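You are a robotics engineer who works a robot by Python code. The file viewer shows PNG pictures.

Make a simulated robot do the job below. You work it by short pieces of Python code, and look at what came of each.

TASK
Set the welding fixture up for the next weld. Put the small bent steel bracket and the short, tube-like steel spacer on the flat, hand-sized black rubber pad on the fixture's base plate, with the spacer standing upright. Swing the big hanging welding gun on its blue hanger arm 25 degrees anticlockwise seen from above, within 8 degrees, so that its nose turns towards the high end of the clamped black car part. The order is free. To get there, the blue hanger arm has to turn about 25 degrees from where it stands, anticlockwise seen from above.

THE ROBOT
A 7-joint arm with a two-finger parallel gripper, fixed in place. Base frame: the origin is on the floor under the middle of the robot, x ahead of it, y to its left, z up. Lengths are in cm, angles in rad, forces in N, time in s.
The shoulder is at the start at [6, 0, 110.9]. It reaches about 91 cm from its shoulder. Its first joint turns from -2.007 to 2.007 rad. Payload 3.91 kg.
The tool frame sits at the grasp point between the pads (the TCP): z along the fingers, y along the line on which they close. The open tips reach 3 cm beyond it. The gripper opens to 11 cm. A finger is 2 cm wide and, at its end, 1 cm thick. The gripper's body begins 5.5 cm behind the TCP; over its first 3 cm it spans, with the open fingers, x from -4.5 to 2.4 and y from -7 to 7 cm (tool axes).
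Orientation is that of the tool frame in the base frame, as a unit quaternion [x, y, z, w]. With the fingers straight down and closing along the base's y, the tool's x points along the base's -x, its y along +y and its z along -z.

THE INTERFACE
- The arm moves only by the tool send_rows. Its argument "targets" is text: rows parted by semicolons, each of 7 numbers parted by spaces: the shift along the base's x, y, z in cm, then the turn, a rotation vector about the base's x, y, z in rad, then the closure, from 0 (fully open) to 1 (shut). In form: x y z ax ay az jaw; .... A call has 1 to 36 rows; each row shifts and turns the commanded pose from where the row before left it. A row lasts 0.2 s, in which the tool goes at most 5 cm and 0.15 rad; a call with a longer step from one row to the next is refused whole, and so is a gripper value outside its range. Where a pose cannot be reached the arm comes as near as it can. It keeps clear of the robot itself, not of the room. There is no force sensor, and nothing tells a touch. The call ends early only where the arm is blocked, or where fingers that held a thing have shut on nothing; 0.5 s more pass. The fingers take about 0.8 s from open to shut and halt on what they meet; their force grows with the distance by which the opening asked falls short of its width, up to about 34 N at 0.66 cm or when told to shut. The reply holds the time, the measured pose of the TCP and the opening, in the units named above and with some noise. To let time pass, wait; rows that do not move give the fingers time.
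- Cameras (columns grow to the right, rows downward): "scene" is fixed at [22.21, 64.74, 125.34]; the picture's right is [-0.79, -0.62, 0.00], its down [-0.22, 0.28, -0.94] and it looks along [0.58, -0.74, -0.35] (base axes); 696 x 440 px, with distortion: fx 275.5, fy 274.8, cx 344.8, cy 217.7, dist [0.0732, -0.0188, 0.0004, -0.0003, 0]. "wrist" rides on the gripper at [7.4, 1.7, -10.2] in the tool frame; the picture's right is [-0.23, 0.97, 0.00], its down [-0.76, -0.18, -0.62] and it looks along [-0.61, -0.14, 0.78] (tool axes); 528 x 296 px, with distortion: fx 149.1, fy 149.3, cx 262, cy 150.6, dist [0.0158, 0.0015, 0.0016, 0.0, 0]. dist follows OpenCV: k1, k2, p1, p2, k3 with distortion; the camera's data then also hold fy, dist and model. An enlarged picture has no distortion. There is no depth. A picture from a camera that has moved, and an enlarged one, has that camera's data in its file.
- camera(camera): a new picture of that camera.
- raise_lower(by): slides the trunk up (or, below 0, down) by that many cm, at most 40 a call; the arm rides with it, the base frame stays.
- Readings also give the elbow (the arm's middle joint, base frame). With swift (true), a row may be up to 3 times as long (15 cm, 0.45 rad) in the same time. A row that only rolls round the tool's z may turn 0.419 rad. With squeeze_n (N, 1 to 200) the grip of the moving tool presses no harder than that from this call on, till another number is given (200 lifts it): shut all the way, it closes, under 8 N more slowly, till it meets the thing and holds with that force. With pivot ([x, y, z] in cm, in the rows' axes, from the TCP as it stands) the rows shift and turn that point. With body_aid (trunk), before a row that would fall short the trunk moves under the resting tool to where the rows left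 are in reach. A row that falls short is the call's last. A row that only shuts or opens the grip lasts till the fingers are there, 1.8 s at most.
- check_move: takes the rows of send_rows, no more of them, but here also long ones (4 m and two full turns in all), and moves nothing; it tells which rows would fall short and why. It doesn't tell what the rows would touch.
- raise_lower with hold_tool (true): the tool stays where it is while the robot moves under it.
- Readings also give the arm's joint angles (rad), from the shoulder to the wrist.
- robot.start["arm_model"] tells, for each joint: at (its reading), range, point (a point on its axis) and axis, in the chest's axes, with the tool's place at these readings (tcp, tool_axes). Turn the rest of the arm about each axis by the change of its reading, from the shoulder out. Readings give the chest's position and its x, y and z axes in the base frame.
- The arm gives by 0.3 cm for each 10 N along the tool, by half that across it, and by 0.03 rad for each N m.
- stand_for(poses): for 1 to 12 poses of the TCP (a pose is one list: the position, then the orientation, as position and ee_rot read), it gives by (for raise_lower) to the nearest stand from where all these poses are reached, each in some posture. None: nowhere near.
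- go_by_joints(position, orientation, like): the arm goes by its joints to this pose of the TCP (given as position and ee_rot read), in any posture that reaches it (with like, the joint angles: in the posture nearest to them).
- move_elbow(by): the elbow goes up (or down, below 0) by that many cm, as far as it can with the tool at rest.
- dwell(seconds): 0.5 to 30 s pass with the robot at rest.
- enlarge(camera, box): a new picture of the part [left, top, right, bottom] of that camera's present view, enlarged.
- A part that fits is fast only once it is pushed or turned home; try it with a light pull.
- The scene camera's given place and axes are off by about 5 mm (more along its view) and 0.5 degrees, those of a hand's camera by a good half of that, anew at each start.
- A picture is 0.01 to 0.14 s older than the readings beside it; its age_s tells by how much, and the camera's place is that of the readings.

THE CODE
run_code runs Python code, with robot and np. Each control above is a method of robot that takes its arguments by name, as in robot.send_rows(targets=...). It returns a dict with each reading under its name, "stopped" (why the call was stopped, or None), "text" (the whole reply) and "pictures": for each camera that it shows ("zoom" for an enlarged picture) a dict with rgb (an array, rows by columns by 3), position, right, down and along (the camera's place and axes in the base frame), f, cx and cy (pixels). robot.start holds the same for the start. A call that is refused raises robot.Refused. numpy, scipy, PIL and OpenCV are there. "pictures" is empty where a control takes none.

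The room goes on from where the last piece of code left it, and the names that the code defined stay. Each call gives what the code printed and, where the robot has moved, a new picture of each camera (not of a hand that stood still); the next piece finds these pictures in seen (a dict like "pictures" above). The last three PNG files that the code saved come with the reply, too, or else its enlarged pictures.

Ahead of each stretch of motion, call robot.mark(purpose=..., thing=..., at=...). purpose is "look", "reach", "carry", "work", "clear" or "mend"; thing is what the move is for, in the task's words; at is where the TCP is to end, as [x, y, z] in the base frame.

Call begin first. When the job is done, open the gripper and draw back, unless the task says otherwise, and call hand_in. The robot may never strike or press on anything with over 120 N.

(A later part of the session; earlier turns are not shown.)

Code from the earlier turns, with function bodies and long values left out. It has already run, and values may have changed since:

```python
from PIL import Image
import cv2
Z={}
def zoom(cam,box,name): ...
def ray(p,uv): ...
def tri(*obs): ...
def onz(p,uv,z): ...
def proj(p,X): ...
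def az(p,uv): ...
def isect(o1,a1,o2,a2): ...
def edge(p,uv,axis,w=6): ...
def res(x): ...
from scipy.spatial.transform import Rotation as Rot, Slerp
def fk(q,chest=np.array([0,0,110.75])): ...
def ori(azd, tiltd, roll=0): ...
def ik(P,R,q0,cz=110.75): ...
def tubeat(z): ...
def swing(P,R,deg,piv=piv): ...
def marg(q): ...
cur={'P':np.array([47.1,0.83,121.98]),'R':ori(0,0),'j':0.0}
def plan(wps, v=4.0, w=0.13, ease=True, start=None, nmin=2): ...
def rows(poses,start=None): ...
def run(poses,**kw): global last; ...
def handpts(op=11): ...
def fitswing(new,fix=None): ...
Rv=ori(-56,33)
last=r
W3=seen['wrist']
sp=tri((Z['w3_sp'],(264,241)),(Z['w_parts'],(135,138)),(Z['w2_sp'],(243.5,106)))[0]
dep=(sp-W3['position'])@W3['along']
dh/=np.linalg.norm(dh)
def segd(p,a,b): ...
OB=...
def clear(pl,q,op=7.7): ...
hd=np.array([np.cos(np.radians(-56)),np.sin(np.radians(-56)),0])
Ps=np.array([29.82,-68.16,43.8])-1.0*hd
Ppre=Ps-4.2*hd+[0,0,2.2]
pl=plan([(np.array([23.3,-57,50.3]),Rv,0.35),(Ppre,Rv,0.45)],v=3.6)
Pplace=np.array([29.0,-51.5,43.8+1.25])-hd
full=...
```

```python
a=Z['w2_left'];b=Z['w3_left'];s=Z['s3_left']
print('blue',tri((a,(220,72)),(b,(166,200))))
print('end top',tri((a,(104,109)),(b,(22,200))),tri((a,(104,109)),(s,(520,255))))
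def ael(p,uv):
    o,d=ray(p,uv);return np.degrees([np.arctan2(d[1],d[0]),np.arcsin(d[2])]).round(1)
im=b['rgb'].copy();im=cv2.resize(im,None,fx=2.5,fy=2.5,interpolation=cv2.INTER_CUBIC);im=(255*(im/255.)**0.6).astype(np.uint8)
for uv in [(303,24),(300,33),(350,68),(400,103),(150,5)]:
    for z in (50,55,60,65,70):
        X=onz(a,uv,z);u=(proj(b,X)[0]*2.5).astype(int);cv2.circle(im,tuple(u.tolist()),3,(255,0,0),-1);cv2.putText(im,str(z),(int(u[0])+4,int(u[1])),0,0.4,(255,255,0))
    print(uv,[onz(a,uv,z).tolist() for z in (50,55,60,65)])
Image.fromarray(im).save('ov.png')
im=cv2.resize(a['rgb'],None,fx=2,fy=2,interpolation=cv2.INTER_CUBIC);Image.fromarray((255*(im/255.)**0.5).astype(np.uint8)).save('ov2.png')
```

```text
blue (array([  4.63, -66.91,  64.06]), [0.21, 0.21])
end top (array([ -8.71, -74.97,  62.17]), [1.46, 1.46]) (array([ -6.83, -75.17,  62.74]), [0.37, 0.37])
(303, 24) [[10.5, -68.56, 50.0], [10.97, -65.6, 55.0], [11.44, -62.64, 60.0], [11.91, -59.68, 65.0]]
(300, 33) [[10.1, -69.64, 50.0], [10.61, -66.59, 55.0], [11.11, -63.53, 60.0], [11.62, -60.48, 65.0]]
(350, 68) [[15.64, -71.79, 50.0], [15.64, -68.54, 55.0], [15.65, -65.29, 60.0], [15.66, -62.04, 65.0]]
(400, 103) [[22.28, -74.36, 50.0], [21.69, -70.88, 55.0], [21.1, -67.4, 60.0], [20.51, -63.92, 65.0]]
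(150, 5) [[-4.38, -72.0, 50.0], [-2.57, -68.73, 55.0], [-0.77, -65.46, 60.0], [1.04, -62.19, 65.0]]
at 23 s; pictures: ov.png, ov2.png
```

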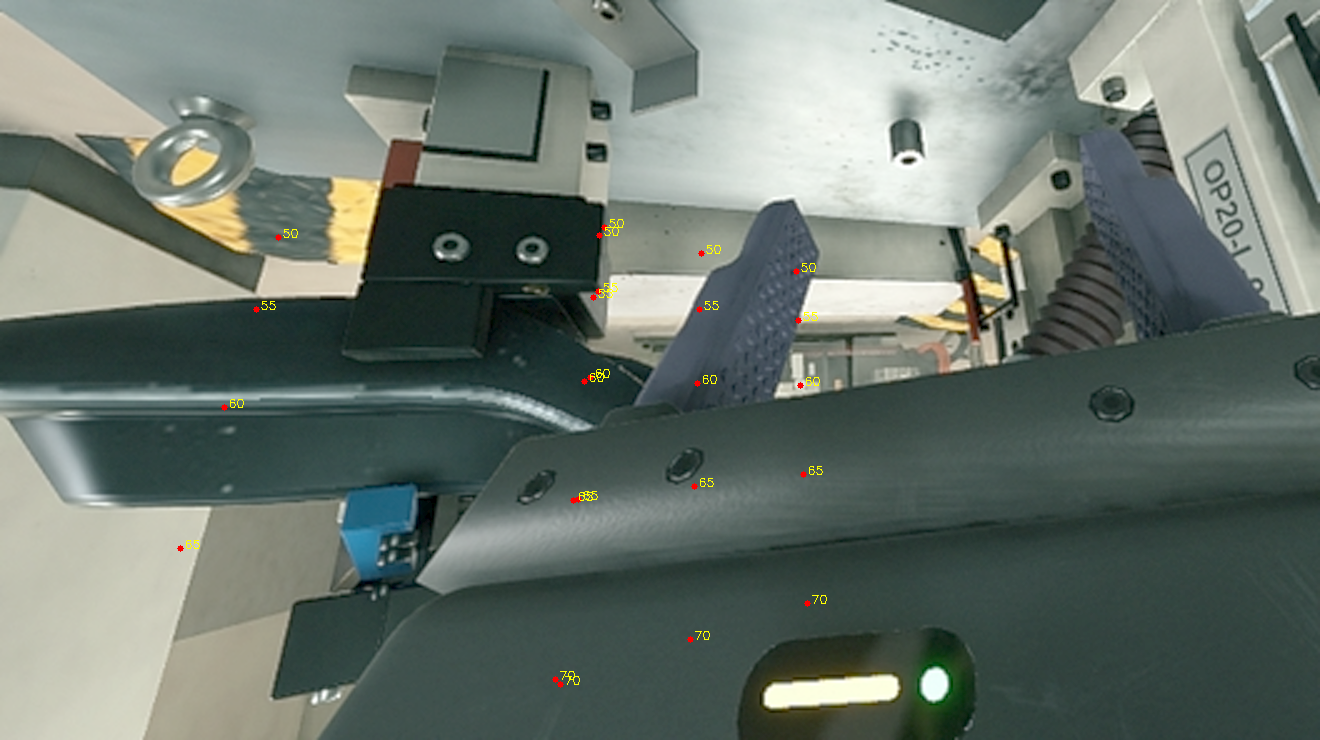

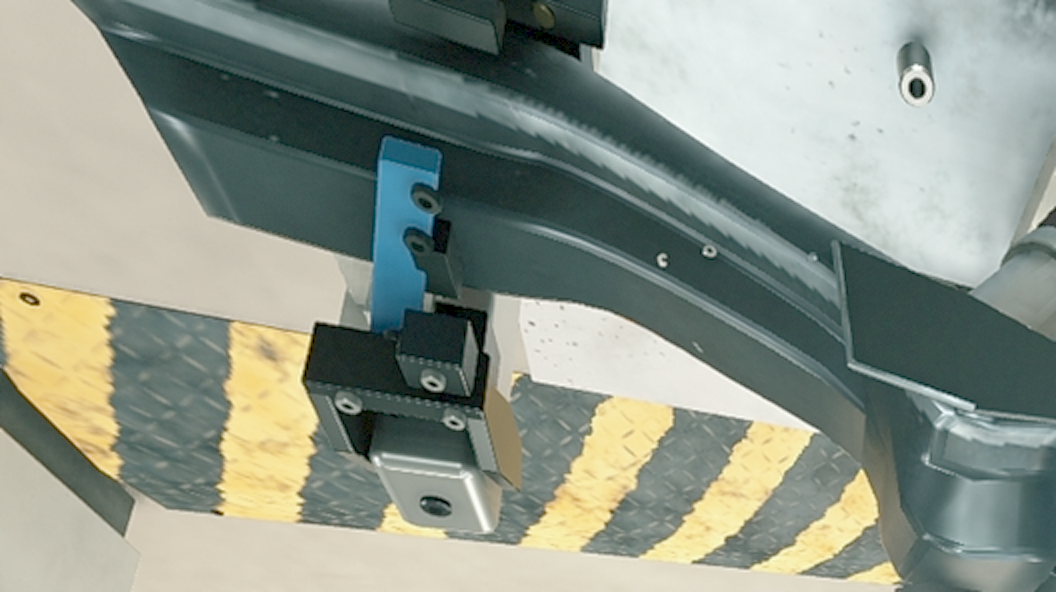

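```python
OB['rail']=(np.array([21,-67,66.]),np.array([9,-67.5,58]),3)
Rs=ori(-58,38);hd=np.array([np.cos(np.radians(-58)),np.sin(np.radians(-58)),0])
Ps=np.array([29.82,-68.16,43.7])-1.2*hd
Ppre=Ps-3.6*hd+[0,0,2.0]
pl=plan([(np.array([23.5,-57,50.0]),Rs,0.35),(Ppre,Rs,0.45)],v=3.6)
clear(pl+[(Ps,Rs,0.45)],np.array(last['joint angles']))
robot.mark(purpose='reach',thing='steel spacer',at=Ps.round(1).tolist())
r=run(pl)
p=zoom('wrist',[190,50,340,150],'w4_sp')
p=zoom('scene',[470,225,610,345],'s4')
```

```text
[ 21.  -46.8  60. ] [ 0.71  0.63 -0.82  2.2   1.82  0.63 -1.98] 0.0 {'plate': 11.1, 'pipe': 17.3, 'rail': 13.3} 57.0 27.2
[ 21.2 -48.3  58.1] [ 0.74  0.7  -0.8   2.17  1.9   0.67 -2.02] 0.0 {'plate': 11.2, 'pipe': 16.3, 'rail': 11.6} 55.1 27.4
[ 21.6 -50.7  55.6] [ 0.78  0.8  -0.77  2.1   1.98  0.7  -2.05] 0.0 {'plate': 11.0, 'pipe': 14.8, 'rail': 9.3} 52.5 27.8
[ 22.3 -53.2  53.2] [ 0.81  0.89 -0.74  2.02  2.05  0.72 -2.06] 0.0 {'plate': 10.8, 'pipe': 13.1, 'rail': 7.2} 50.2 28.4
[ 23.1 -55.8  50.9] [ 0.84  0.97 -0.72  1.93  2.09  0.72 -2.05] 0.0 {'plate': 10.2, 'pipe': 11.2, 'rail': 5.8} 48.0 29.1
[ 24.1 -58.5  48.9] [ 0.87  1.05 -0.69  1.81  2.09  0.7  -2.  ] 0.0 {'plate': 8.9, 'pipe': 9.4, 'rail': 4.7} 45.9 30.1
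[ 25.5 -61.2  47.2] [ 0.89  1.11 -0.66  1.68  2.05  0.66 -1.92] 0.0 {'plate': 7.5, 'pipe': 7.7, 'rail': 3.6} 44.2 31.5
[ 26.7 -63.1  46.2] [ 0.91  1.15 -0.64  1.58  2.01  0.63 -1.84] 0.0 {'plate': 6.8, 'pipe': 6.7, 'rail': 3.2} 43.2 32.7
[ 27.3 -64.1  45.7] [ 0.92  1.18 -0.64  1.52  1.98  0.61 -1.8 ] 0.0 {'plate': 6.2, 'pipe': 6.1, 'rail': 3.4} 42.7 33.3
[ 29.2 -67.1  43.7] [ 0.95  1.27 -0.63  1.34  1.87  0.57 -1.63] 0.0 {'plate': 6.4, 'pipe': 4.6, 'rail': 4.2} 40.7 35.2
clock: 25.5
position: [27.39, -64.31, 45.64]
ee_rot: [0.457, 0.827, -0.158, 0.287]
opening: 6.19
joint angles: [0.927, 1.182, -0.635, 1.515, 1.976, 0.614, -1.796]
elbow: [26.34, -30.98, 82.71]
joints allow a turn about the tool's z of: [6.283, -1.92]
trunk travel left (down, up): [-29.4, 69.6]
chest position: [-0.01, -0.05, 70.76]
chest axes: [[1.0, 0.0, -0.0002], [0.0, 1.0, 0.0001], [0.0002, -0.0001, 1.0]]
err [ 0.11 -0.22 -0.06] [-0.003 -0.003  0.003]
w4_sp (296, 528, 3) 444.1 255.0 297.8
s4 (441, 696, 3) 1034.3 -356.2 -26.0
at 26 s; pictures: scene, wrist, w4_sp.png, s4.png
```

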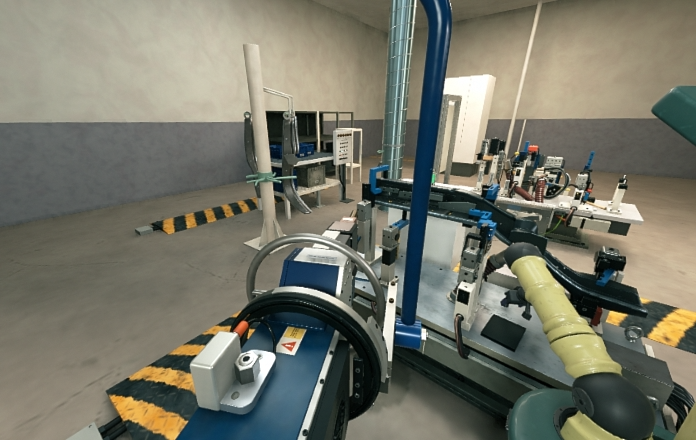

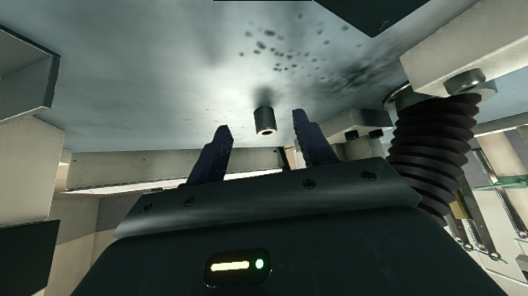

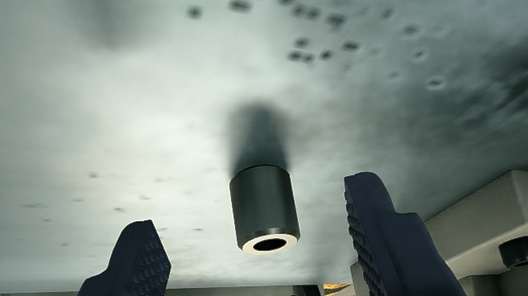

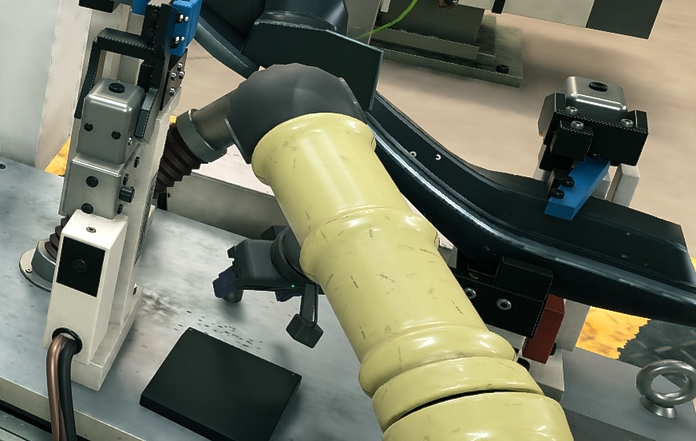

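```python
W4=seen['wrist'];w=Z['w4_sp']
print(tri((w,(270,245)),(Z['w2_sp'],(243.5,106))),tri((w,(270,245)),(Z['w3_sp'],(264,241))),tri((w,(270,245)),(Z['w3_sp'],(264,241)),(Z['w2_sp'],(243.5,106))))
sp=tri((w,(270,245)),(w,(270,245)),(Z['w3_sp'],(264,241)),(Z['w2_sp'],(243.5,106)))[0]
dh=(W4['position']-sp);dh[2]=0;dh/=np.linalg.norm(dh)
for h in (2.6,2.8,3):print(h,proj(w,sp+dh*1.25-[0,0,h]))
print('dia',63/w['f']*((sp-[0,0,0.4]-w['position'])@w['along']))
Pm=np.array(last['position']);Rm=Rot.from_quat(last['ee_rot'])
print(proj(w,Pm+Rm.apply([[1,3.1,3],[-1,3.1,3],[1,-3.1,3],[-1,-3.1,3]])))
print('pad corner',tri((W4,(373,38)),(Z['w3_sp'],(427,43)),(Z['w_parts'],(213,137))))
print('bracket top',tri((W4,(51,108)),(Z['w3_br'],(281,275))))
p=zoom('wrist',[0,0,200,140],'w4_br')
```

```text
(array([ 29.87, -68.19,  42.9 ]), [0.06, 0.06]) (array([ 30.03, -68.41,  42.81]), [0.03, 0.03]) (array([ 29.88, -68.18,  42.94]), [0.06, 0.05, 0.07])
2.6 [[257.28511287 171.84237604]]
2.8 [[256.55155895 167.23031092]]
3 [[255.82207326 162.64382396]]
dia 2.5301550439090286
[[345.92101834 182.66797001]
 [351.89877455 236.48224952]
 [159.80217378 222.30400087]
 [179.52078994 270.18555656]]
pad corner (array([ 32.46, -57.  ,  41.22]), [0.04, 0.06, 0.09])
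bracket top (array([ 10.93, -71.07,  39.87]), [0.27, 0.27])
w4_br (296, 528, 3) 321.1 569.4 319.0
at 26 s; pictures: w4_br.png
```

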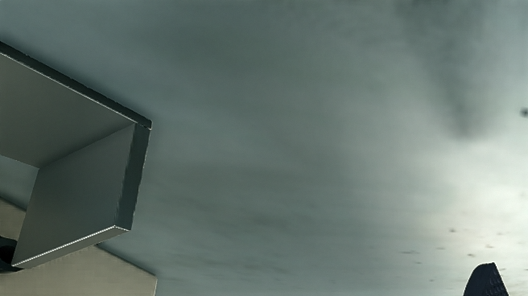

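```python
Ps=np.array([29.85,-68.1,43.6])-1.2*hd
robot.mark(purpose='reach',thing='steel spacer',at=Ps.round(1).tolist())
pl=plan([(Ps,Rs,0.58)],v=1.8)+[(Ps,Rs,1.0)]
r=run(pl,squeeze_n=15)
p=zoom('wrist',[190,50,340,150],'w5_sp')
```

```text
clock: 29.1
position: [29.21, -67.37, 43.84]
ee_rot: [0.457, 0.827, -0.158, 0.285]
opening: 2.22
joint angles: [0.962, 1.271, -0.613, 1.321, 1.857, 0.567, -1.628]
elbow: [25.97, -32.14, 79.34]
joints allow a turn about the tool's z of: [4.712, -1.92]
trunk travel left (down, up): [-29.4, 69.6]
chest position: [-0.02, -0.03, 70.76]
chest axes: [[1.0, 0.0, 0.0], [0.0, 1.0, -0.0002], [0.0, 0.0002, 1.0]]
err [-0.   -0.29  0.24] [-0.001  0.     0.002]
w5_sp (296, 528, 3) 444.1 255.0 297.8
at 29 s; pictures: scene, wrist, w5_sp.png
```

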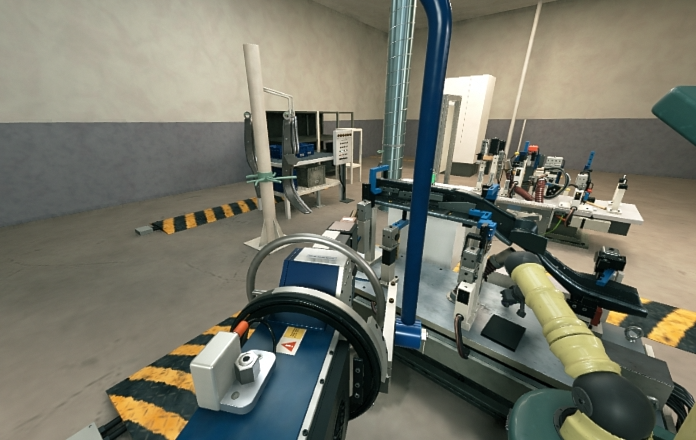

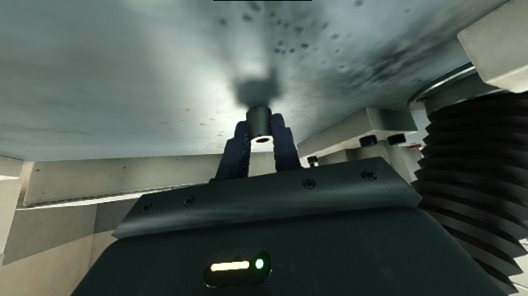

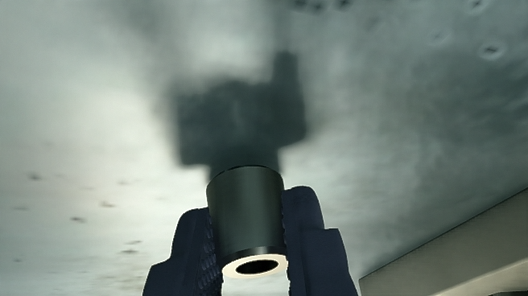

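```python
Pl=Ps+np.array([-0.8,15.1,1.25])
robot.mark(purpose='carry',thing='steel spacer',at=Pl.round(1).tolist())
pl=plan([(Ps+[-0.2,1.2,2.0],Rs,1),(Ps+[-0.6,7,3.3],Rs,1),(Pl+[0,-1.0,1.8],Rs,1),(Pl+[0,0,0.6],Rs,1)],v=2.6)
r=run(pl)
p=zoom('wrist',[190,50,340,150],'w6_sp')
p=zoom('scene',[470,285,586,358],'s6')
```

```text
clock: 31.2
position: [28.34, -52.13, 45.64]
ee_rot: [0.456, 0.827, -0.159, 0.287]
opening: 2.22
joint angles: [0.688, 1.098, -0.71, 1.976, 2.367, 0.756, -2.143]
elbow: [32.25, -24.73, 86.03]
joints allow a turn about the tool's z of: [5.934, -1.745]
trunk travel left (down, up): [-29.4, 69.6]
chest position: [-0.02, -0.02, 70.77]
chest axes: [[1.0, 0.0, 0.0], [0.0, 1.0, -0.0003], [0.0, 0.0003, 1.0]]
err [-0.07 -0.15  0.19] [-0.005 -0.002  0.004]
w6_sp (296, 528, 3) 444.1 255.0 297.8
s6 (441, 696, 3) 1682.2 -728.9 -393.8
at 31 s; pictures: scene, wrist, w6_sp.png, s6.png
```

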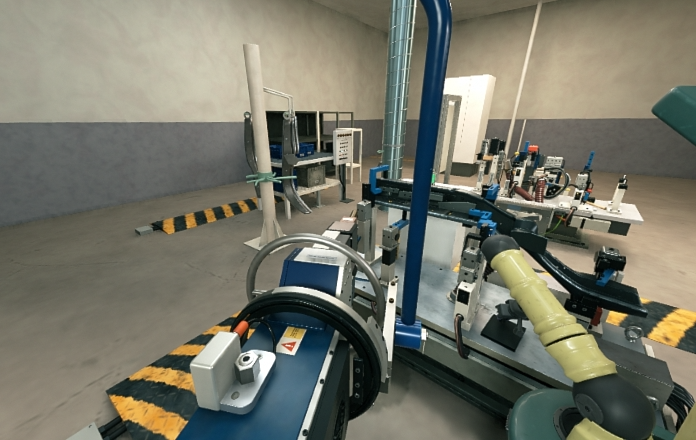

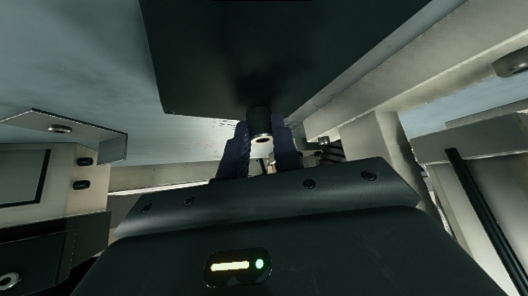

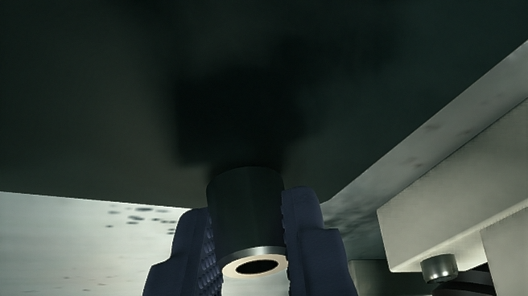

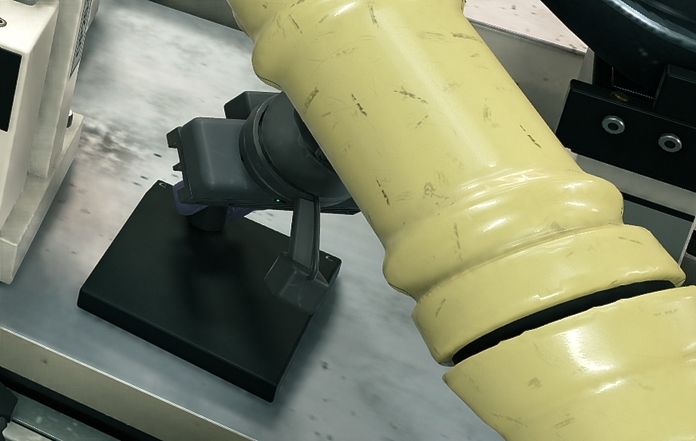

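```python
W6=seen['wrist']
p=zoom('wrist',[0,80,190,187],'w6_br')
print('pad',tri((W6,(165,113.5)),(Z['w3_all'],(247,99)),(Z['w_parts'],(164,42))))
print([onz(Z['w6_sp'],uv,z).tolist() for z in (41.1,41.3,41.5) for uv in [(0,190),(180,208)]])
for h in (1.0,1.2,1.4):
    X=onz(Z['s_parts'],(275,387),41.3);print(h,proj(Z['s_parts'],X-[0,0,h]))
p=zoom('wrist',[0,120,200,296],'w6_sup')
```

```text
w6_br (296, 528, 3) 415.4 709.6 195.5
pad (array([ 20.68, -55.67,  41.35]), [0.15, 0.04, 0.14])
[[21.64, -56.15, 41.1], [27.8, -56.86, 41.1], [21.69, -55.77, 41.3], [27.69, -56.47, 41.3], [21.74, -55.4, 41.5], [27.59, -56.08, 41.5]]
1.0 [[271.82373561 399.30336032]]
1.2 [[271.17131594 401.718885  ]]
1.4 [[270.51974639 404.13126214]]
w6_sup (296, 528, 3) 256.2 454.1 52.4
at 31 s; pictures: w6_br.png, w6_sup.png
```

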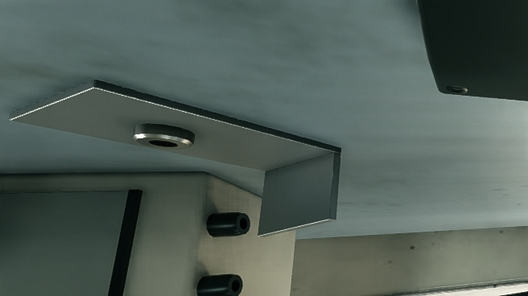

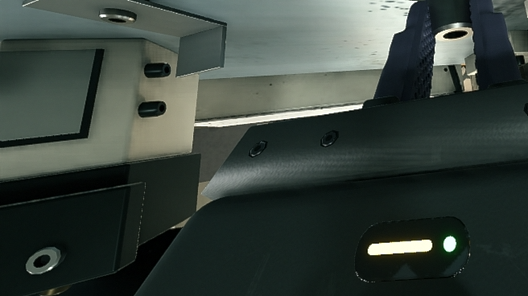

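```python
a=Z['w3_br'];b=Z['w6_br'];c=Z['w4_br']
B={}
B['free-']=tri((a,(133,77)),(b,(10,120)));B['free+']=tri((a,(242,39)),(b,(93,87)))
B['bend+ bottom']=tri((a,(382,180)),(b,(341,148)),(c,(152,122)))
B['top+ in']=tri((a,(376,247)),(b,(330,219)),(c,(115,227)));B['top- in']=tri((a,(280,273)),(b,(258,235)),(c,(12,264)))
B['bend- in']=tri((a,(284,209)),(b,(265,171)),(c,(39,168)))
B['nut']=tri((a,(246,127)),(b,(163,143)))
B['stud1 end']=tri((a,(250,270)),(b,(244,223)))
B['sup corner']=tri((a,(219,204)),(b,(205,172)))
for k,v in B.items():print(k,v)
a=Z['w3_left'];b=Z['w6_sup']
print('stud2',tri((a,(243,61)),(b,(162,108))))
print('blk low',tri((a,(241,82)),(b,(137,183))),'screw',tri((a,(213,101)),(b,(43,262))),'blk top',tri((a,(239,116)),(b,(116,270))))
```

```text
free- (array([  7.66, -61.11,  40.26]), [0.0, 0.0])
free+ (array([ 11.09, -58.6 ,  40.21]), [0.01, 0.01])
bend+ bottom (array([ 15.28, -64.08,  39.95]), [0.03, 0.04, 0.04])
top+ in (array([ 15.13, -63.95,  43.39]), [0.03, 0.05, 0.06])
top- in (array([ 11.62, -66.52,  43.34]), [0.03, 0.05, 0.08])
bend- in (array([ 11.59, -66.49,  40.19]), [0.03, 0.06, 0.08])
nut (array([ 10.83, -61.86,  40.73]), [0.0, 0.0])
stud1 end (array([ 10.36, -67.97,  42.4 ]), [0.03, 0.03])
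sup corner (array([  9.22, -67.04,  40.07]), [0.02, 0.02])
stud2 (array([ 10.46, -67.77,  45.47]), [0.04, 0.04])
blk low (array([ 10.97, -65.13,  50.41]), [0.11, 0.11]) screw (array([  8.41, -64.16,  53.6 ]), [0.02, 0.02]) blk top (array([ 10.94, -64.94,  55.09]), [0.12, 0.12])
at 31 s; pictures: none, as the robot has not moved
```

```python
def ony(p,uv,y):
    o,d=ray(p,uv);return o+d*(y-o[1])/d[1]
P00=np.array([47.1,0.83,121.98]);R00=ori(0,0)
for n,uv,y in [('s_top2',(565,318),2.7),('s_top2',(640,370),2.7),('s_top2',(585,436),2.7),('s_top2',(515,385),2.7),('s_top2',(550,422),2.7),('s_top2',(590,293),2.7),('s_top2',(463,290),0.83),('s_top2',(500,120),0.83),('s_t1',(433,62),4),('s_t1',(428,100),7.8),('s_t1',(428,133),7.8),('s_t1',(400,48),4)]:
    print(uv,R00.inv().apply(ony(Z[n],uv,y)-P00).round(1))
azb=-143.7
u=np.array([0.806,0.592,0]);hb=np.array([0.592,-0.806,0])
Fc=np.array([13.43,-65.32,0])
Rb=ori(azb,36);Pb=Fc+1.7*u+[0,0,43.75]
OB['spacer']=(np.array([29.1,-53,41.2]),np.array([29.1,-53,43.4]),1.5)
OB['blk']=(np.array([11,-65,50.4]),np.array([11,-65,55]),0.0)
OB['blk2']=(np.array([11,-65,50.4]),np.array([11,-75,50.4]),0.0)
OB['rail2']=(np.array([21,-72,65.]),np.array([9,-72,57]),3)
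OB['post']=(np.array([39,-36,62.]),np.array([39,-50,62]),0)
Pl2=Pl+[0,0,-0.08]
st={'P':Pl2,'R':Rs,'j':0.6}
Pbp=Pb+2.2*u+[0,0,3.4]
plb=plan([(Pl2+[-1.2,1.2,4.2],Rs,0.6),(np.array([21,-55.5,49]),ori(-105,33),0.6),(Pbp,Rb,0.62)],start=st,v=3,w=0.13)
q=clear(plb+[(Pb,Rb,0.62)],np.array(last['joint angles']),op=4.4)
print(robot.check_move(targets=rows([(Pl2,Rs,1)]+plb+[(Pb,Rb,0.62)]))['text'])
```

```text
(565, 318) [  7.3   1.9 -13.1]
(640, 370) [  9.8   1.9 -11.4]
(585, 436) [ 8.5  1.9 -9.7]
(515, 385) [  6.1   1.9 -11.3]
(550, 422) [  7.3   1.9 -10.1]
(590, 293) [  8.    1.9 -13.7]
(463, 290) [  3.4  -0.  -14.6]
(500, 120) [  3.9  -0.  -19.4]
(433, 62) [ 4.9  3.2 -9.3]
(428, 100) [ 6.1  7.  -7. ]
(428, 133) [ 6.4  7.  -5.2]
(400, 48) [  2.8   3.2 -10.2]
[ 28.2 -51.7  45.8] [ 0.68  1.09 -0.71  2.    2.37  0.76 -2.15] 0.0 {'plate': 15.9, 'pipe': 13.0, 'rail': 13.1, 'spacer': 0.7, 'blk': 14.8, 'blk2': 15.0, 'rail2': 16.7, 'post': 8.0} 42.8 34.2
[ 27.8 -51.1  47.7] [ 0.67  1.03 -0.73  2.03  2.33  0.75 -2.14] 0.0 {'plate': 15.1, 'pipe': 13.3, 'rail': 12.6, 'spacer': 1.3, 'blk': 14.8, 'blk2': 15.5, 'rail2': 16.3, 'post': 7.6} 44.7 33.8
[ 26.8 -50.8  49. ] [ 0.67  0.99 -0.74  2.06  2.33  0.71 -2.11] 0.0 {'plate': 14.6, 'pipe': 13.3, 'rail': 12.2, 'spacer': 2.0, 'blk': 14.4, 'blk2': 15.5, 'rail2': 16.1, 'post': 7.7} 46.0 33.0
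[ 25.8 -51.2  49. ] [ 0.66  0.99 -0.73  2.06  2.38  0.62 -2.03] 0.0 {'plate': 15.0, 'pipe': 12.5, 'rail': 12.2, 'spacer': 1.7, 'blk': 13.9, 'blk2': 14.9, 'rail2': 16.2, 'post': 8.0} 46.0 32.4
[ 24.8 -51.8  49. ] [ 0.67  0.98 -0.71  2.04  2.4   0.52 -1.95] 0.0 {'plate': 14.9, 'pipe': 11.6, 'rail': 12.0, 'spacer': 1.4, 'blk': 13.2, 'blk2': 14.3, 'rail2': 16.1, 'post': 8.3} 45.9 31.7
[ 23.8 -52.7  49. ] [ 0.69  0.97 -0.68  2.01  2.42  0.41 -1.87] 0.0 {'plate': 14.0, 'pipe': 10.7, 'rail': 11.7, 'spacer': 1.7, 'blk': 12.6, 'blk2': 13.7, 'rail2': 15.8, 'post': 8.7} 45.9 30.7
[ 22.8 -53.6  49. ] [ 0.73  0.96 -0.63  1.96  2.43  0.28 -1.79] 0.0 {'plate': 12.9, 'pipe': 9.9, 'rail': 11.3, 'spacer': 2.7, 'blk': 12.0, 'blk2': 12.7, 'rail2': 15.5, 'post': 9.3} 45.9 29.9
[ 21.8 -54.7  49. ] [ 0.78  0.95 -0.57  1.91  2.45  0.15 -1.74] 0.0 {'plate': 11.7, 'pipe': 9.3, 'rail': 11.0, 'spacer': 4.2, 'blk': 11.4, 'blk2': 11.5, 'rail2': 15.1, 'post': 9.8} 45.9 30.0
[ 20.8 -55.7  49. ] [ 0.83  0.94 -0.51  1.85  2.49  0.01 -1.69] 0.0 {'plate': 10.6, 'pipe': 8.6, 'rail': 10.4, 'spacer': 5.7, 'blk': 10.4, 'blk2': 10.4, 'rail2': 14.2, 'post': 10.0} 45.9 30.0
[ 20.  -56.8  48.9] [ 0.85  0.97 -0.5   1.78  2.55 -0.09 -1.65] 0.0 {'plate': 9.6, 'pipe': 7.6, 'rail': 9.4, 'spacer': 7.2, 'blk': 9.4, 'blk2': 9.4, 'rail2': 12.7, 'post': 10.0} 45.8 30.4
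[ 19.1 -58.1  48.6] [ 0.87  1.   -0.48  1.7   2.6  -0.2  -1.6 ] 0.0 {'plate': 8.4, 'pipe': 7.0, 'rail': 7.9, 'spacer': 7.0, 'blk': 8.4, 'blk2': 8.4, 'rail2': 10.9, 'post': 9.3} 45.5 31.2
[ 18.2 -59.6  48.2] [ 0.9   1.04 -0.47  1.6   2.66 -0.32 -1.56] 0.0 {'plate': 7.1, 'pipe': 6.9, 'rail': 6.1, 'spacer': 5.4, 'blk': 7.4, 'blk2': 7.4, 'rail2': 9.0, 'post': 8.6} 45.1 32.1
[ 17.4 -61.2  47.7] [ 0.94  1.09 -0.46  1.48  2.72 -0.45 -1.52] 0.0 {'plate': 5.4, 'pipe': 5.8, 'rail': 4.6, 'spacer': 4.0, 'blk': 6.5, 'blk2': 6.5, 'rail2': 7.1, 'post': 8.0} 44.7 32.8
[ 16.9 -62.4  47.3] [ 0.96  1.13 -0.46  1.38  2.76 -0.54 -1.49] 0.0 {'plate': 4.4, 'pipe': 4.2, 'rail': 3.8, 'spacer': 4.0, 'blk': 5.8, 'blk2': 5.8, 'rail2': 5.7, 'post': 8.0} 44.3 33.2
[ 16.6 -63.   47.2] [ 0.98  1.15 -0.45  1.33  2.77 -0.59 -1.48] 0.0 {'plate': 3.9, 'pipe': 3.3, 'rail': 3.4, 'spacer': 4.4, 'blk': 5.3, 'blk2': 5.6, 'rail2': 5.0, 'post': 7.7} 44.1 33.3
[ 14.8 -64.3  43.8] [ 1.02  1.23 -0.45  1.27  2.78 -0.56 -1.48] 0.0 {'plate': 5.6, 'pipe': 3.3, 'rail': 3.9, 'spacer': 2.9, 'blk': 3.1, 'blk2': 3.2, 'rail2': 5.8, 'post': 9.1} 40.7 31.5
every row is in reach
at 31 s; pictures: scene, wrist
```

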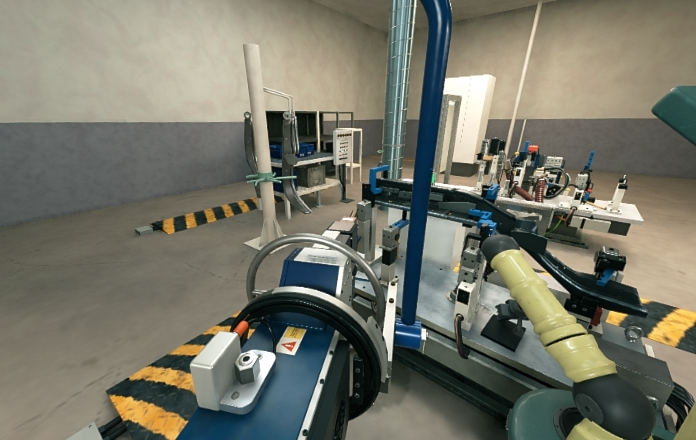

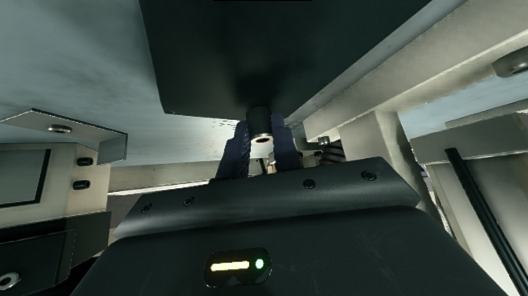

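```python
Pl2=cur['P']-[0,0,0.66]
robot.mark(purpose='carry',thing='steel spacer',at=Pl2.round(1).tolist())
r=run([(cur['P']-[0,0,0.4],Rs,1),(Pl2,Rs,1)])
robot.mark(purpose='clear',thing='steel spacer',at=(Pl2+[-1,1,4.5]).round(1).tolist())
if abs(r['position'][2]-45.03)<0.2:
    r=run([(Pl2,Rs,0.58)])
p=zoom('wrist',[190,50,340,150],'w7_sp')
```

```text
clock: 31.9
position: [28.32, -52.23, 45.5]
ee_rot: [0.456, 0.825, -0.164, 0.289]
opening: 2.23
joint angles: [0.681, 1.108, -0.716, 1.979, 2.393, 0.77, -2.157]
elbow: [32.2, -24.54, 85.68]
joints allow a turn about the tool's z of: [5.934, -1.745]
trunk travel left (down, up): [-29.4, 69.6]
chest position: [-0.05, -0.07, 70.9]
chest axes: [[1.0, 0.0, 0.0002], [0.0, 1.0, -0.0008], [-0.0002, 0.0008, 1.0]]
err [-0.09 -0.25  0.71] [-0.016 -0.002 -0.   ]
w7_sp (296, 528, 3) 444.1 255.0 297.8
at 32 s; pictures: scene, wrist, w7_sp.png
```

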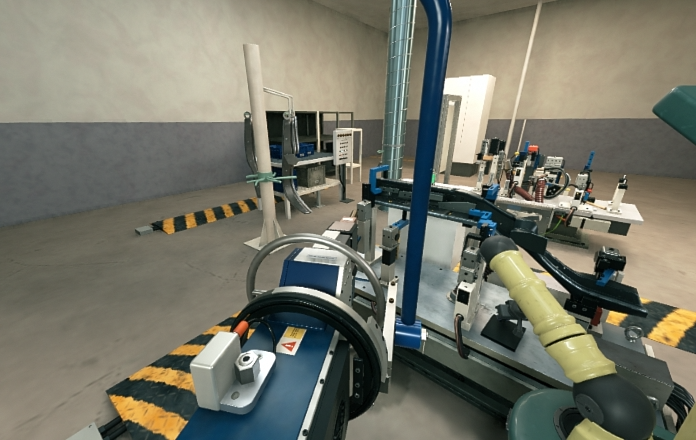

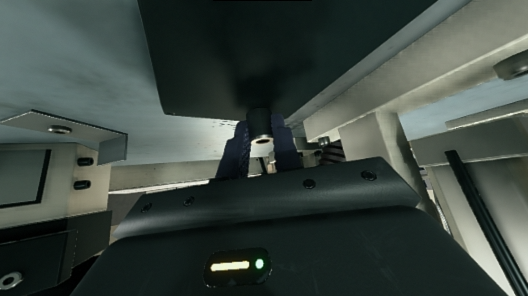

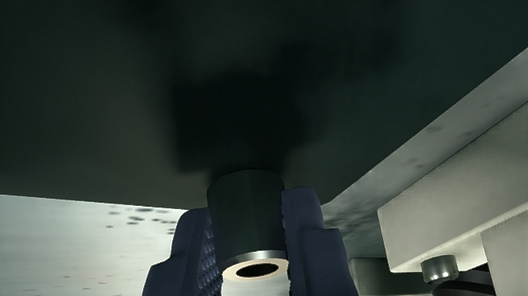

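```python
Pl3=Pl2+[0,0,0.42]
robot.mark(purpose='clear',thing='steel spacer',at=(Pl3+[-0.8,1,4.2]).round(1).tolist())
st={'P':Pl3,'R':Rs,'j':0.56}
pl=[(Pl3,Rs,1),(Pl3,Rs,0.56)]+plan([(Pl3+[-0.8,1.2,4.2],Rs,0.56)],start=st,v=2.2)
r=run(pl)
p=zoom('wrist',[170,0,350,130],'w8_sp')
p=zoom('scene',[470,285,586,358],'s8')
```

```text
clock: 33.7
position: [27.74, -51.07, 49.43]
ee_rot: [0.458, 0.828, -0.157, 0.285]
opening: 4.81
joint angles: [0.677, 0.99, -0.728, 2.044, 2.293, 0.731, -2.133]
elbow: [30.96, -23.18, 89.92]
joints allow a turn about the tool's z of: [5.934, -1.745]
trunk travel left (down, up): [-29.4, 69.6]
chest position: [0.08, 0.05, 70.88]
chest axes: [[1.0, 0.0, -0.0002], [0.0, 1.0, 0.0001], [0.0002, -0.0001, 1.0]]
err [ 0.13 -0.29  0.02] [ 0.001 -0.     0.002]
w8_sp (296, 528, 3) 345.7 268.5 343.7
s8 (441, 696, 3) 1682.2 -728.9 -393.8
at 34 s; pictures: scene, wrist, w8_sp.png, s8.png
```

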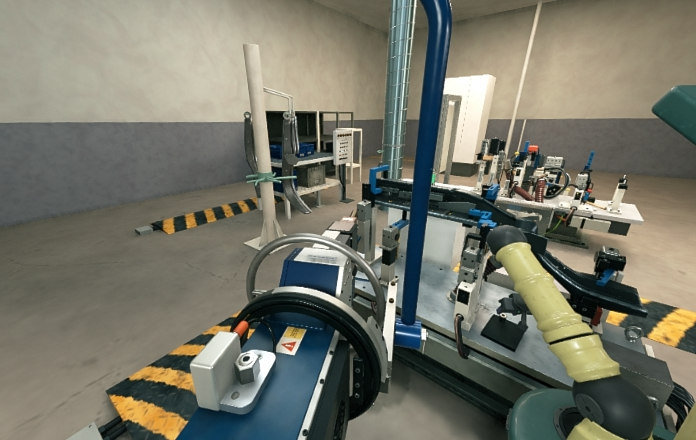

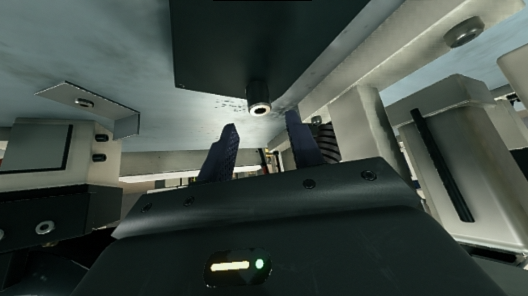

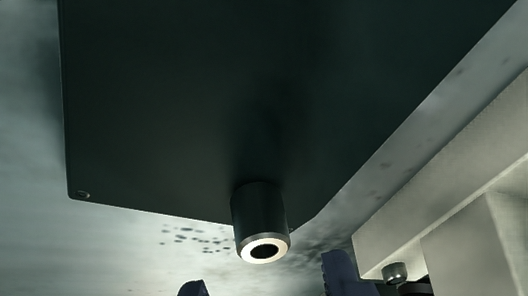

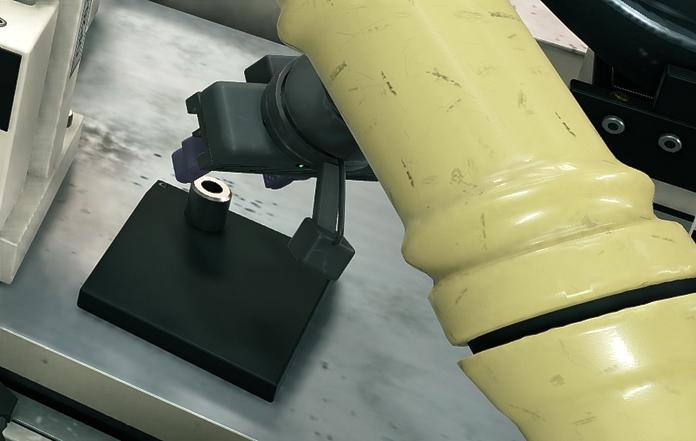

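```python
print('spacer top',tri((Z['w8_sp'],(264,251)),(Z['w7_sp'],(256,270))))
print('pad mark',tri((Z['w8_sp'],(83,194)),(Z['w3_all'],(253,96.5)),(Z['w6_br'],(457,90))))
OB['spacer']=(np.array([29.0,-53,41.5]),np.array([29.0,-53,43.9]),1.5)
Pb=Fc+1.7*u+[0,0,43.85]
Pbp=Pb+2.4*u+[0,0,3.2]
plb=plan([(np.array([21,-55.5,49.3]),ori(-103,34),0.62),(Pbp,Rb,0.68)],v=3,w=0.135)
q=clear(plb+[(Pb,Rb,0.68)],np.array(last['joint angles']),op=4.4)
print(robot.check_move(targets=rows(plb+[(Pb,Rb,0.68)]))['text'])
```

```text
spacer top (array([ 28.79, -52.71,  45.16]), [0.04, 0.04])
pad mark (array([ 21.32, -55.28,  41.34]), [0.06, 0.09, 0.07])
[ 27.2 -50.9  49.4] [ 0.67  0.98 -0.73  2.06  2.31  0.71 -2.11] 0.0 {'plate': 14.0, 'pipe': 13.1, 'rail': 11.9, 'spacer': 1.9, 'blk': 14.7, 'blk2': 15.8, 'rail2': 15.9, 'post': 7.2} 46.4 33.4
[ 26.4 -51.3  49.4] [ 0.67  0.98 -0.73  2.06  2.34  0.65 -2.06] 0.0 {'plate': 14.2, 'pipe': 12.5, 'rail': 11.7, 'spacer': 1.5, 'blk': 14.0, 'blk2': 15.2, 'rail2': 15.7, 'post': 7.6} 46.4 32.8
[ 25.3 -51.9  49.4] [ 0.67  0.97 -0.72  2.04  2.38  0.57 -1.99] 0.0 {'plate': 14.6, 'pipe': 11.7, 'rail': 11.5, 'spacer': 1.3, 'blk': 13.2, 'blk2': 14.4, 'rail2': 15.6, 'post': 8.2} 46.4 32.0
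[ 24.2 -52.7  49.4] [ 0.68  0.97 -0.7   2.02  2.4   0.47 -1.92] 0.0 {'plate': 14.0, 'pipe': 10.8, 'rail': 11.3, 'spacer': 1.3, 'blk': 12.5, 'blk2': 13.8, 'rail2': 15.4, 'post': 8.6} 46.3 31.1
[ 23.2 -53.4  49.4] [ 0.71  0.96 -0.67  1.99  2.42  0.36 -1.84] 0.0 {'plate': 13.2, 'pipe': 10.1, 'rail': 11.0, 'spacer': 2.1, 'blk': 11.9, 'blk2': 12.9, 'rail2': 15.2, 'post': 9.1} 46.3 30.1
[ 22.2 -54.3  49.3] [ 0.74  0.95 -0.63  1.95  2.44  0.25 -1.78] 0.0 {'plate': 12.3, 'pipe': 9.6, 'rail': 10.8, 'spacer': 3.4, 'blk': 11.5, 'blk2': 11.7, 'rail2': 15.0, 'post': 9.7} 46.3 29.7
[ 21.3 -55.2  49.3] [ 0.79  0.95 -0.57  1.89  2.46  0.12 -1.72] 0.0 {'plate': 11.2, 'pipe': 9.0, 'rail': 10.5, 'spacer': 4.8, 'blk': 10.7, 'blk2': 10.7, 'rail2': 14.7, 'post': 10.0} 46.3 29.8
[ 20.4 -56.2  49.2] [ 0.82  0.96 -0.54  1.84  2.51  0.01 -1.68] 0.0 {'plate': 10.3, 'pipe': 8.3, 'rail': 9.9, 'spacer': 6.2, 'blk': 9.7, 'blk2': 9.7, 'rail2': 13.6, 'post': 10.1} 46.2 29.8
[ 19.6 -57.3  49. ] [ 0.84  0.98 -0.52  1.77  2.56 -0.1  -1.63] 0.0 {'plate': 9.3, 'pipe': 7.4, 'rail': 8.9, 'spacer': 7.2, 'blk': 8.8, 'blk2': 8.8, 'rail2': 12.1, 'post': 10.0} 46.0 30.4
[ 18.8 -58.5  48.6] [ 0.87  1.01 -0.5   1.69  2.61 -0.21 -1.59] 0.0 {'plate': 8.2, 'pipe': 6.9, 'rail': 7.5, 'spacer': 6.2, 'blk': 8.0, 'blk2': 8.0, 'rail2': 10.4, 'post': 9.3} 45.6 31.3
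[ 18.1 -59.9  48.2] [ 0.9   1.05 -0.48  1.59  2.67 -0.33 -1.56] 0.0 {'plate': 7.0, 'pipe': 7.0, 'rail': 5.8, 'spacer': 4.7, 'blk': 7.2, 'blk2': 7.2, 'rail2': 8.7, 'post': 8.5} 45.1 32.2
[ 17.4 -61.3  47.6] [ 0.93  1.1  -0.47  1.47  2.73 -0.45 -1.52] 0.0 {'plate': 5.4, 'pipe': 5.7, 'rail': 4.6, 'spacer': 3.4, 'blk': 6.5, 'blk2': 6.5, 'rail2': 7.1, 'post': 7.8} 44.6 32.9
[ 16.9 -62.4  47.2] [ 0.96  1.13 -0.46  1.38  2.76 -0.54 -1.49] 0.0 {'plate': 4.6, 'pipe': 4.2, 'rail': 3.9, 'spacer': 3.5, 'blk': 5.9, 'blk2': 6.0, 'rail2': 5.8, 'post': 7.8} 44.2 33.3
[ 16.7 -62.9  47.1] [ 0.97  1.16 -0.46  1.33  2.78 -0.59 -1.48] 0.0 {'plate': 4.1, 'pipe': 3.3, 'rail': 3.7, 'spacer': 3.8, 'blk': 5.5, 'blk2': 5.8, 'rail2': 5.2, 'post': 7.5} 44.0 33.4
[ 14.8 -64.3  43.8] [ 1.02  1.23 -0.45  1.27  2.78 -0.56 -1.49] 0.0 {'plate': 5.6, 'pipe': 3.3, 'rail': 3.8, 'spacer': 2.6, 'blk': 3.1, 'blk2': 3.2, 'rail2': 5.7, 'post': 9.1} 40.8 31.5
every row is in reach
at 34 s; pictures: scene, wrist
```

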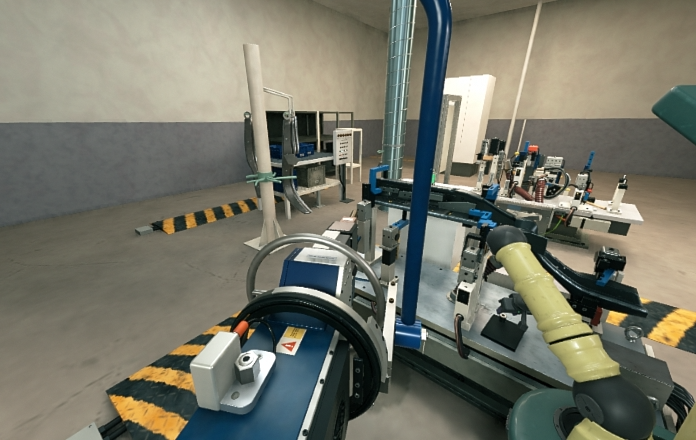

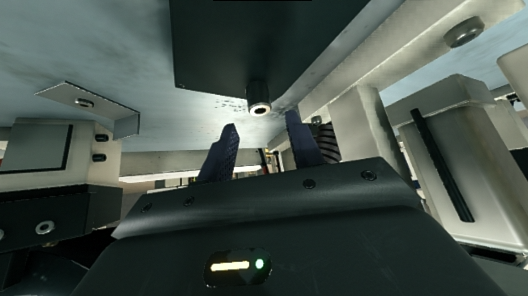

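```python
p=zoom('wrist',[215,70,303,119],'w8b')
im=cv2.resize(p['rgb'],None,fx=2,fy=2,interpolation=cv2.INTER_CUBIC);im=(255*(im/255.)**0.5).astype(np.uint8)
for zt_,col in ((44.4,(255,0,0)),(45.1,(0,0,255))):
    X=onz(Z['w8_sp'],(264,251),zt_);print(X)
    for dz in (0.25,2.9):
        c=X+np.array([[1.26*np.cos(t),1.26*np.sin(t),-dz] for t in np.linspace(0,6.28,50)])
        for uv in proj(p,c)*2+0.5:cv2.circle(im,(int(uv[0]),int(uv[1])),1,col,-1)
Image.fromarray(im).save('ov.png')
print(tri((Z['w8_sp'],(264,251)),(Z['s8'],(211,188))),tri((Z['w4_sp'],(270,245)),(Z['s_parts'],(231,99))))
```

```text
w8b (296, 528, 3) 896.1 281.9 484.2
[ 29.41 -53.93  44.4 ]
[ 28.87 -52.79  45.1 ]
(array([ 29.81, -54.68,  43.83]), [0.09, 0.09]) (array([ 30.84, -69.81,  42.11]), [0.11, 0.11])
at 34 s; pictures: w8b.png, ov.png
```

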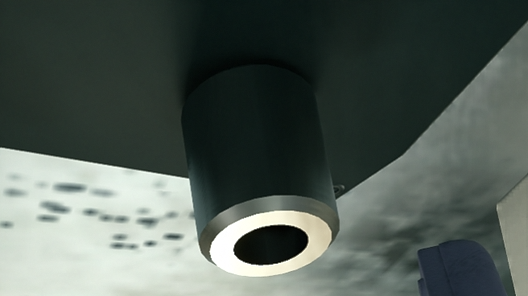

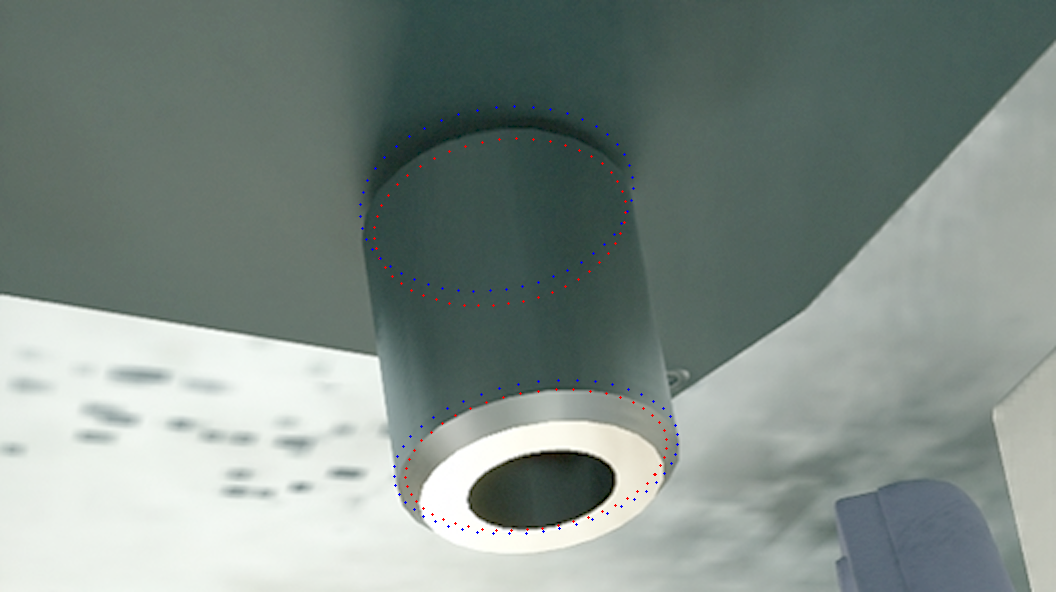

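```python
OB['spacer']=(np.array([29.0,-53,41.5]),np.array([29.0,-53,44.4]),1.5)
plb=plan([(np.array([25.3,-51.3,50.4]),ori(-72,37),0.58),(np.array([20.8,-55.5,49.8]),ori(-103,34),0.62),(Pbp,Rb,0.68)],v=3,w=0.135)
c=robot.check_move(targets=rows(plb))['text'];print(c)
robot.mark(purpose='reach',thing='bent steel bracket',at=Pb.round(1).tolist())
if 'every row' in c: r=run(plb)
p=zoom('wrist',[170,30,350,160],'w9')
p=zoom('scene',[470,225,620,355],'s9')
```

```text
every row is in reach
clock: 37.0
position: [16.77, -62.98, 47.11]
ee_rot: [0.904, 0.297, -0.293, 0.096]
opening: 3.63
joint angles: [1.094, 1.117, -0.227, 1.33, 2.452, -0.663, -1.271]
elbow: [21.69, -32.72, 84.82]
joints allow a turn about the tool's z of: [4.538, -1.92]
trunk travel left (down, up): [-29.4, 69.6]
chest position: [-0.07, -0.06, 70.71]
chest axes: [[1.0, 0.0, -0.0001], [0.0, 1.0, 0.0], [0.0001, 0.0, 1.0]]
err [ 0.04 -0.09  0.06] [ 0.001 -0.001  0.001]
w9 (296, 528, 3) 342.5 268.3 274.6
s9 (441, 696, 3) 956.4 -318.2 -24.0
at 37 s; pictures: scene, wrist, w9.png, s9.png
```

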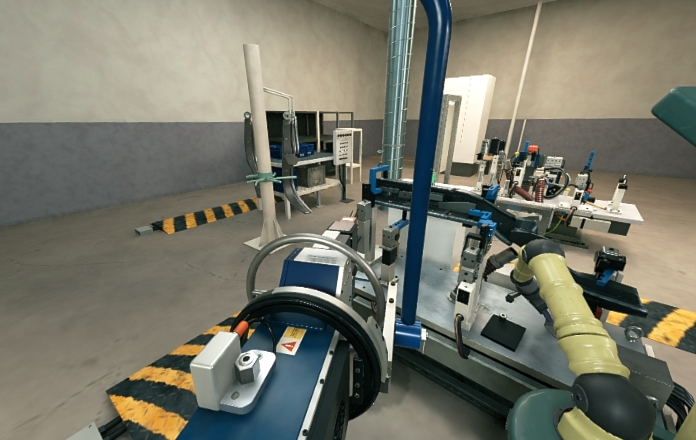

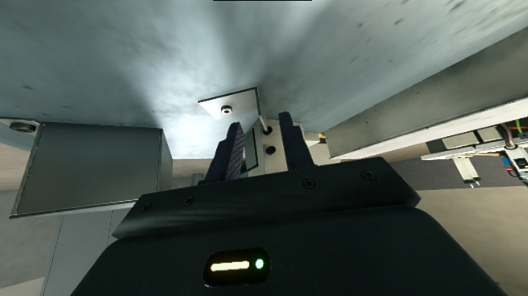

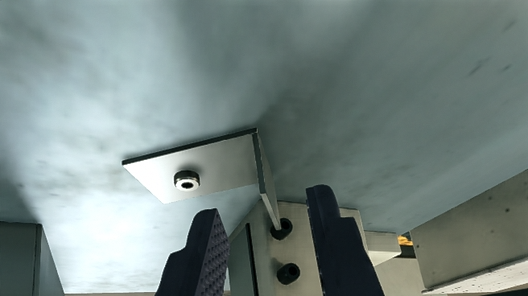

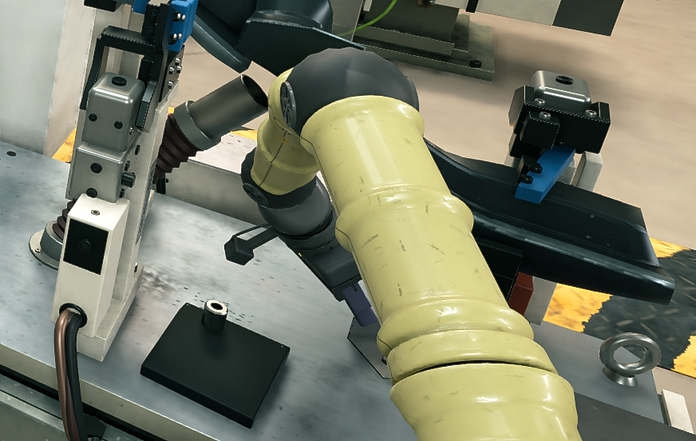

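```python
print({k:proj(Z['w9'],v[0])[0].round(0).tolist() for k,v in B.items()})
X=onz(Z['w9'],(257,127),40.0);print(X,(X-B['bend+ bottom'][0])@hb)
Pb=Fc+1.5*u+[0,0,43.9]
robot.mark(purpose='reach',thing='bent steel bracket',at=Pb.round(1).tolist())
pl=plan([(Pb,Rb,0.76)],v=1.7)+[(Pb,Rb,1.0)]
r=run(pl,squeeze_n=25)
p=zoom('wrist',[170,30,350,160],'w10')
```

```text
{'free-': [162.0, 207.0], 'free+': [123.0, 170.0], 'bend+ bottom': [252.0, 133.0], 'top+ in': [257.0, 197.0], 'top- in': [273.0, 232.0], 'bend- in': [265.0, 184.0], 'nut': [186.0, 189.0], 'stud1 end': [282.0, 228.0], 'sup corner': [257.0, 202.0]}
[ 15.76 -64.13  40.  ] 0.324459999999998
clock: 39.1
position: [14.72, -64.6, 43.97]
ee_rot: [0.904, 0.296, -0.293, 0.094]
opening: 0.26
joint angles: [1.147, 1.197, -0.216, 1.253, 2.436, -0.644, -1.281]
elbow: [20.4, -34.45, 81.69]
joints allow a turn about the tool's z of: [4.538, -1.92]
trunk travel left (down, up): [-29.4, 69.6]
chest position: [-0.07, -0.06, 70.71]
chest axes: [[1.0, 0.0, -0.0001], [0.0, 1.0, 0.0], [0.0001, 0.0, 1.0]]
err [ 0.08 -0.17  0.07] [ 0.004 -0.    -0.002]
w10 (296, 528, 3) 342.5 268.3 274.6
at 39 s; pictures: scene, wrist, w10.png
```

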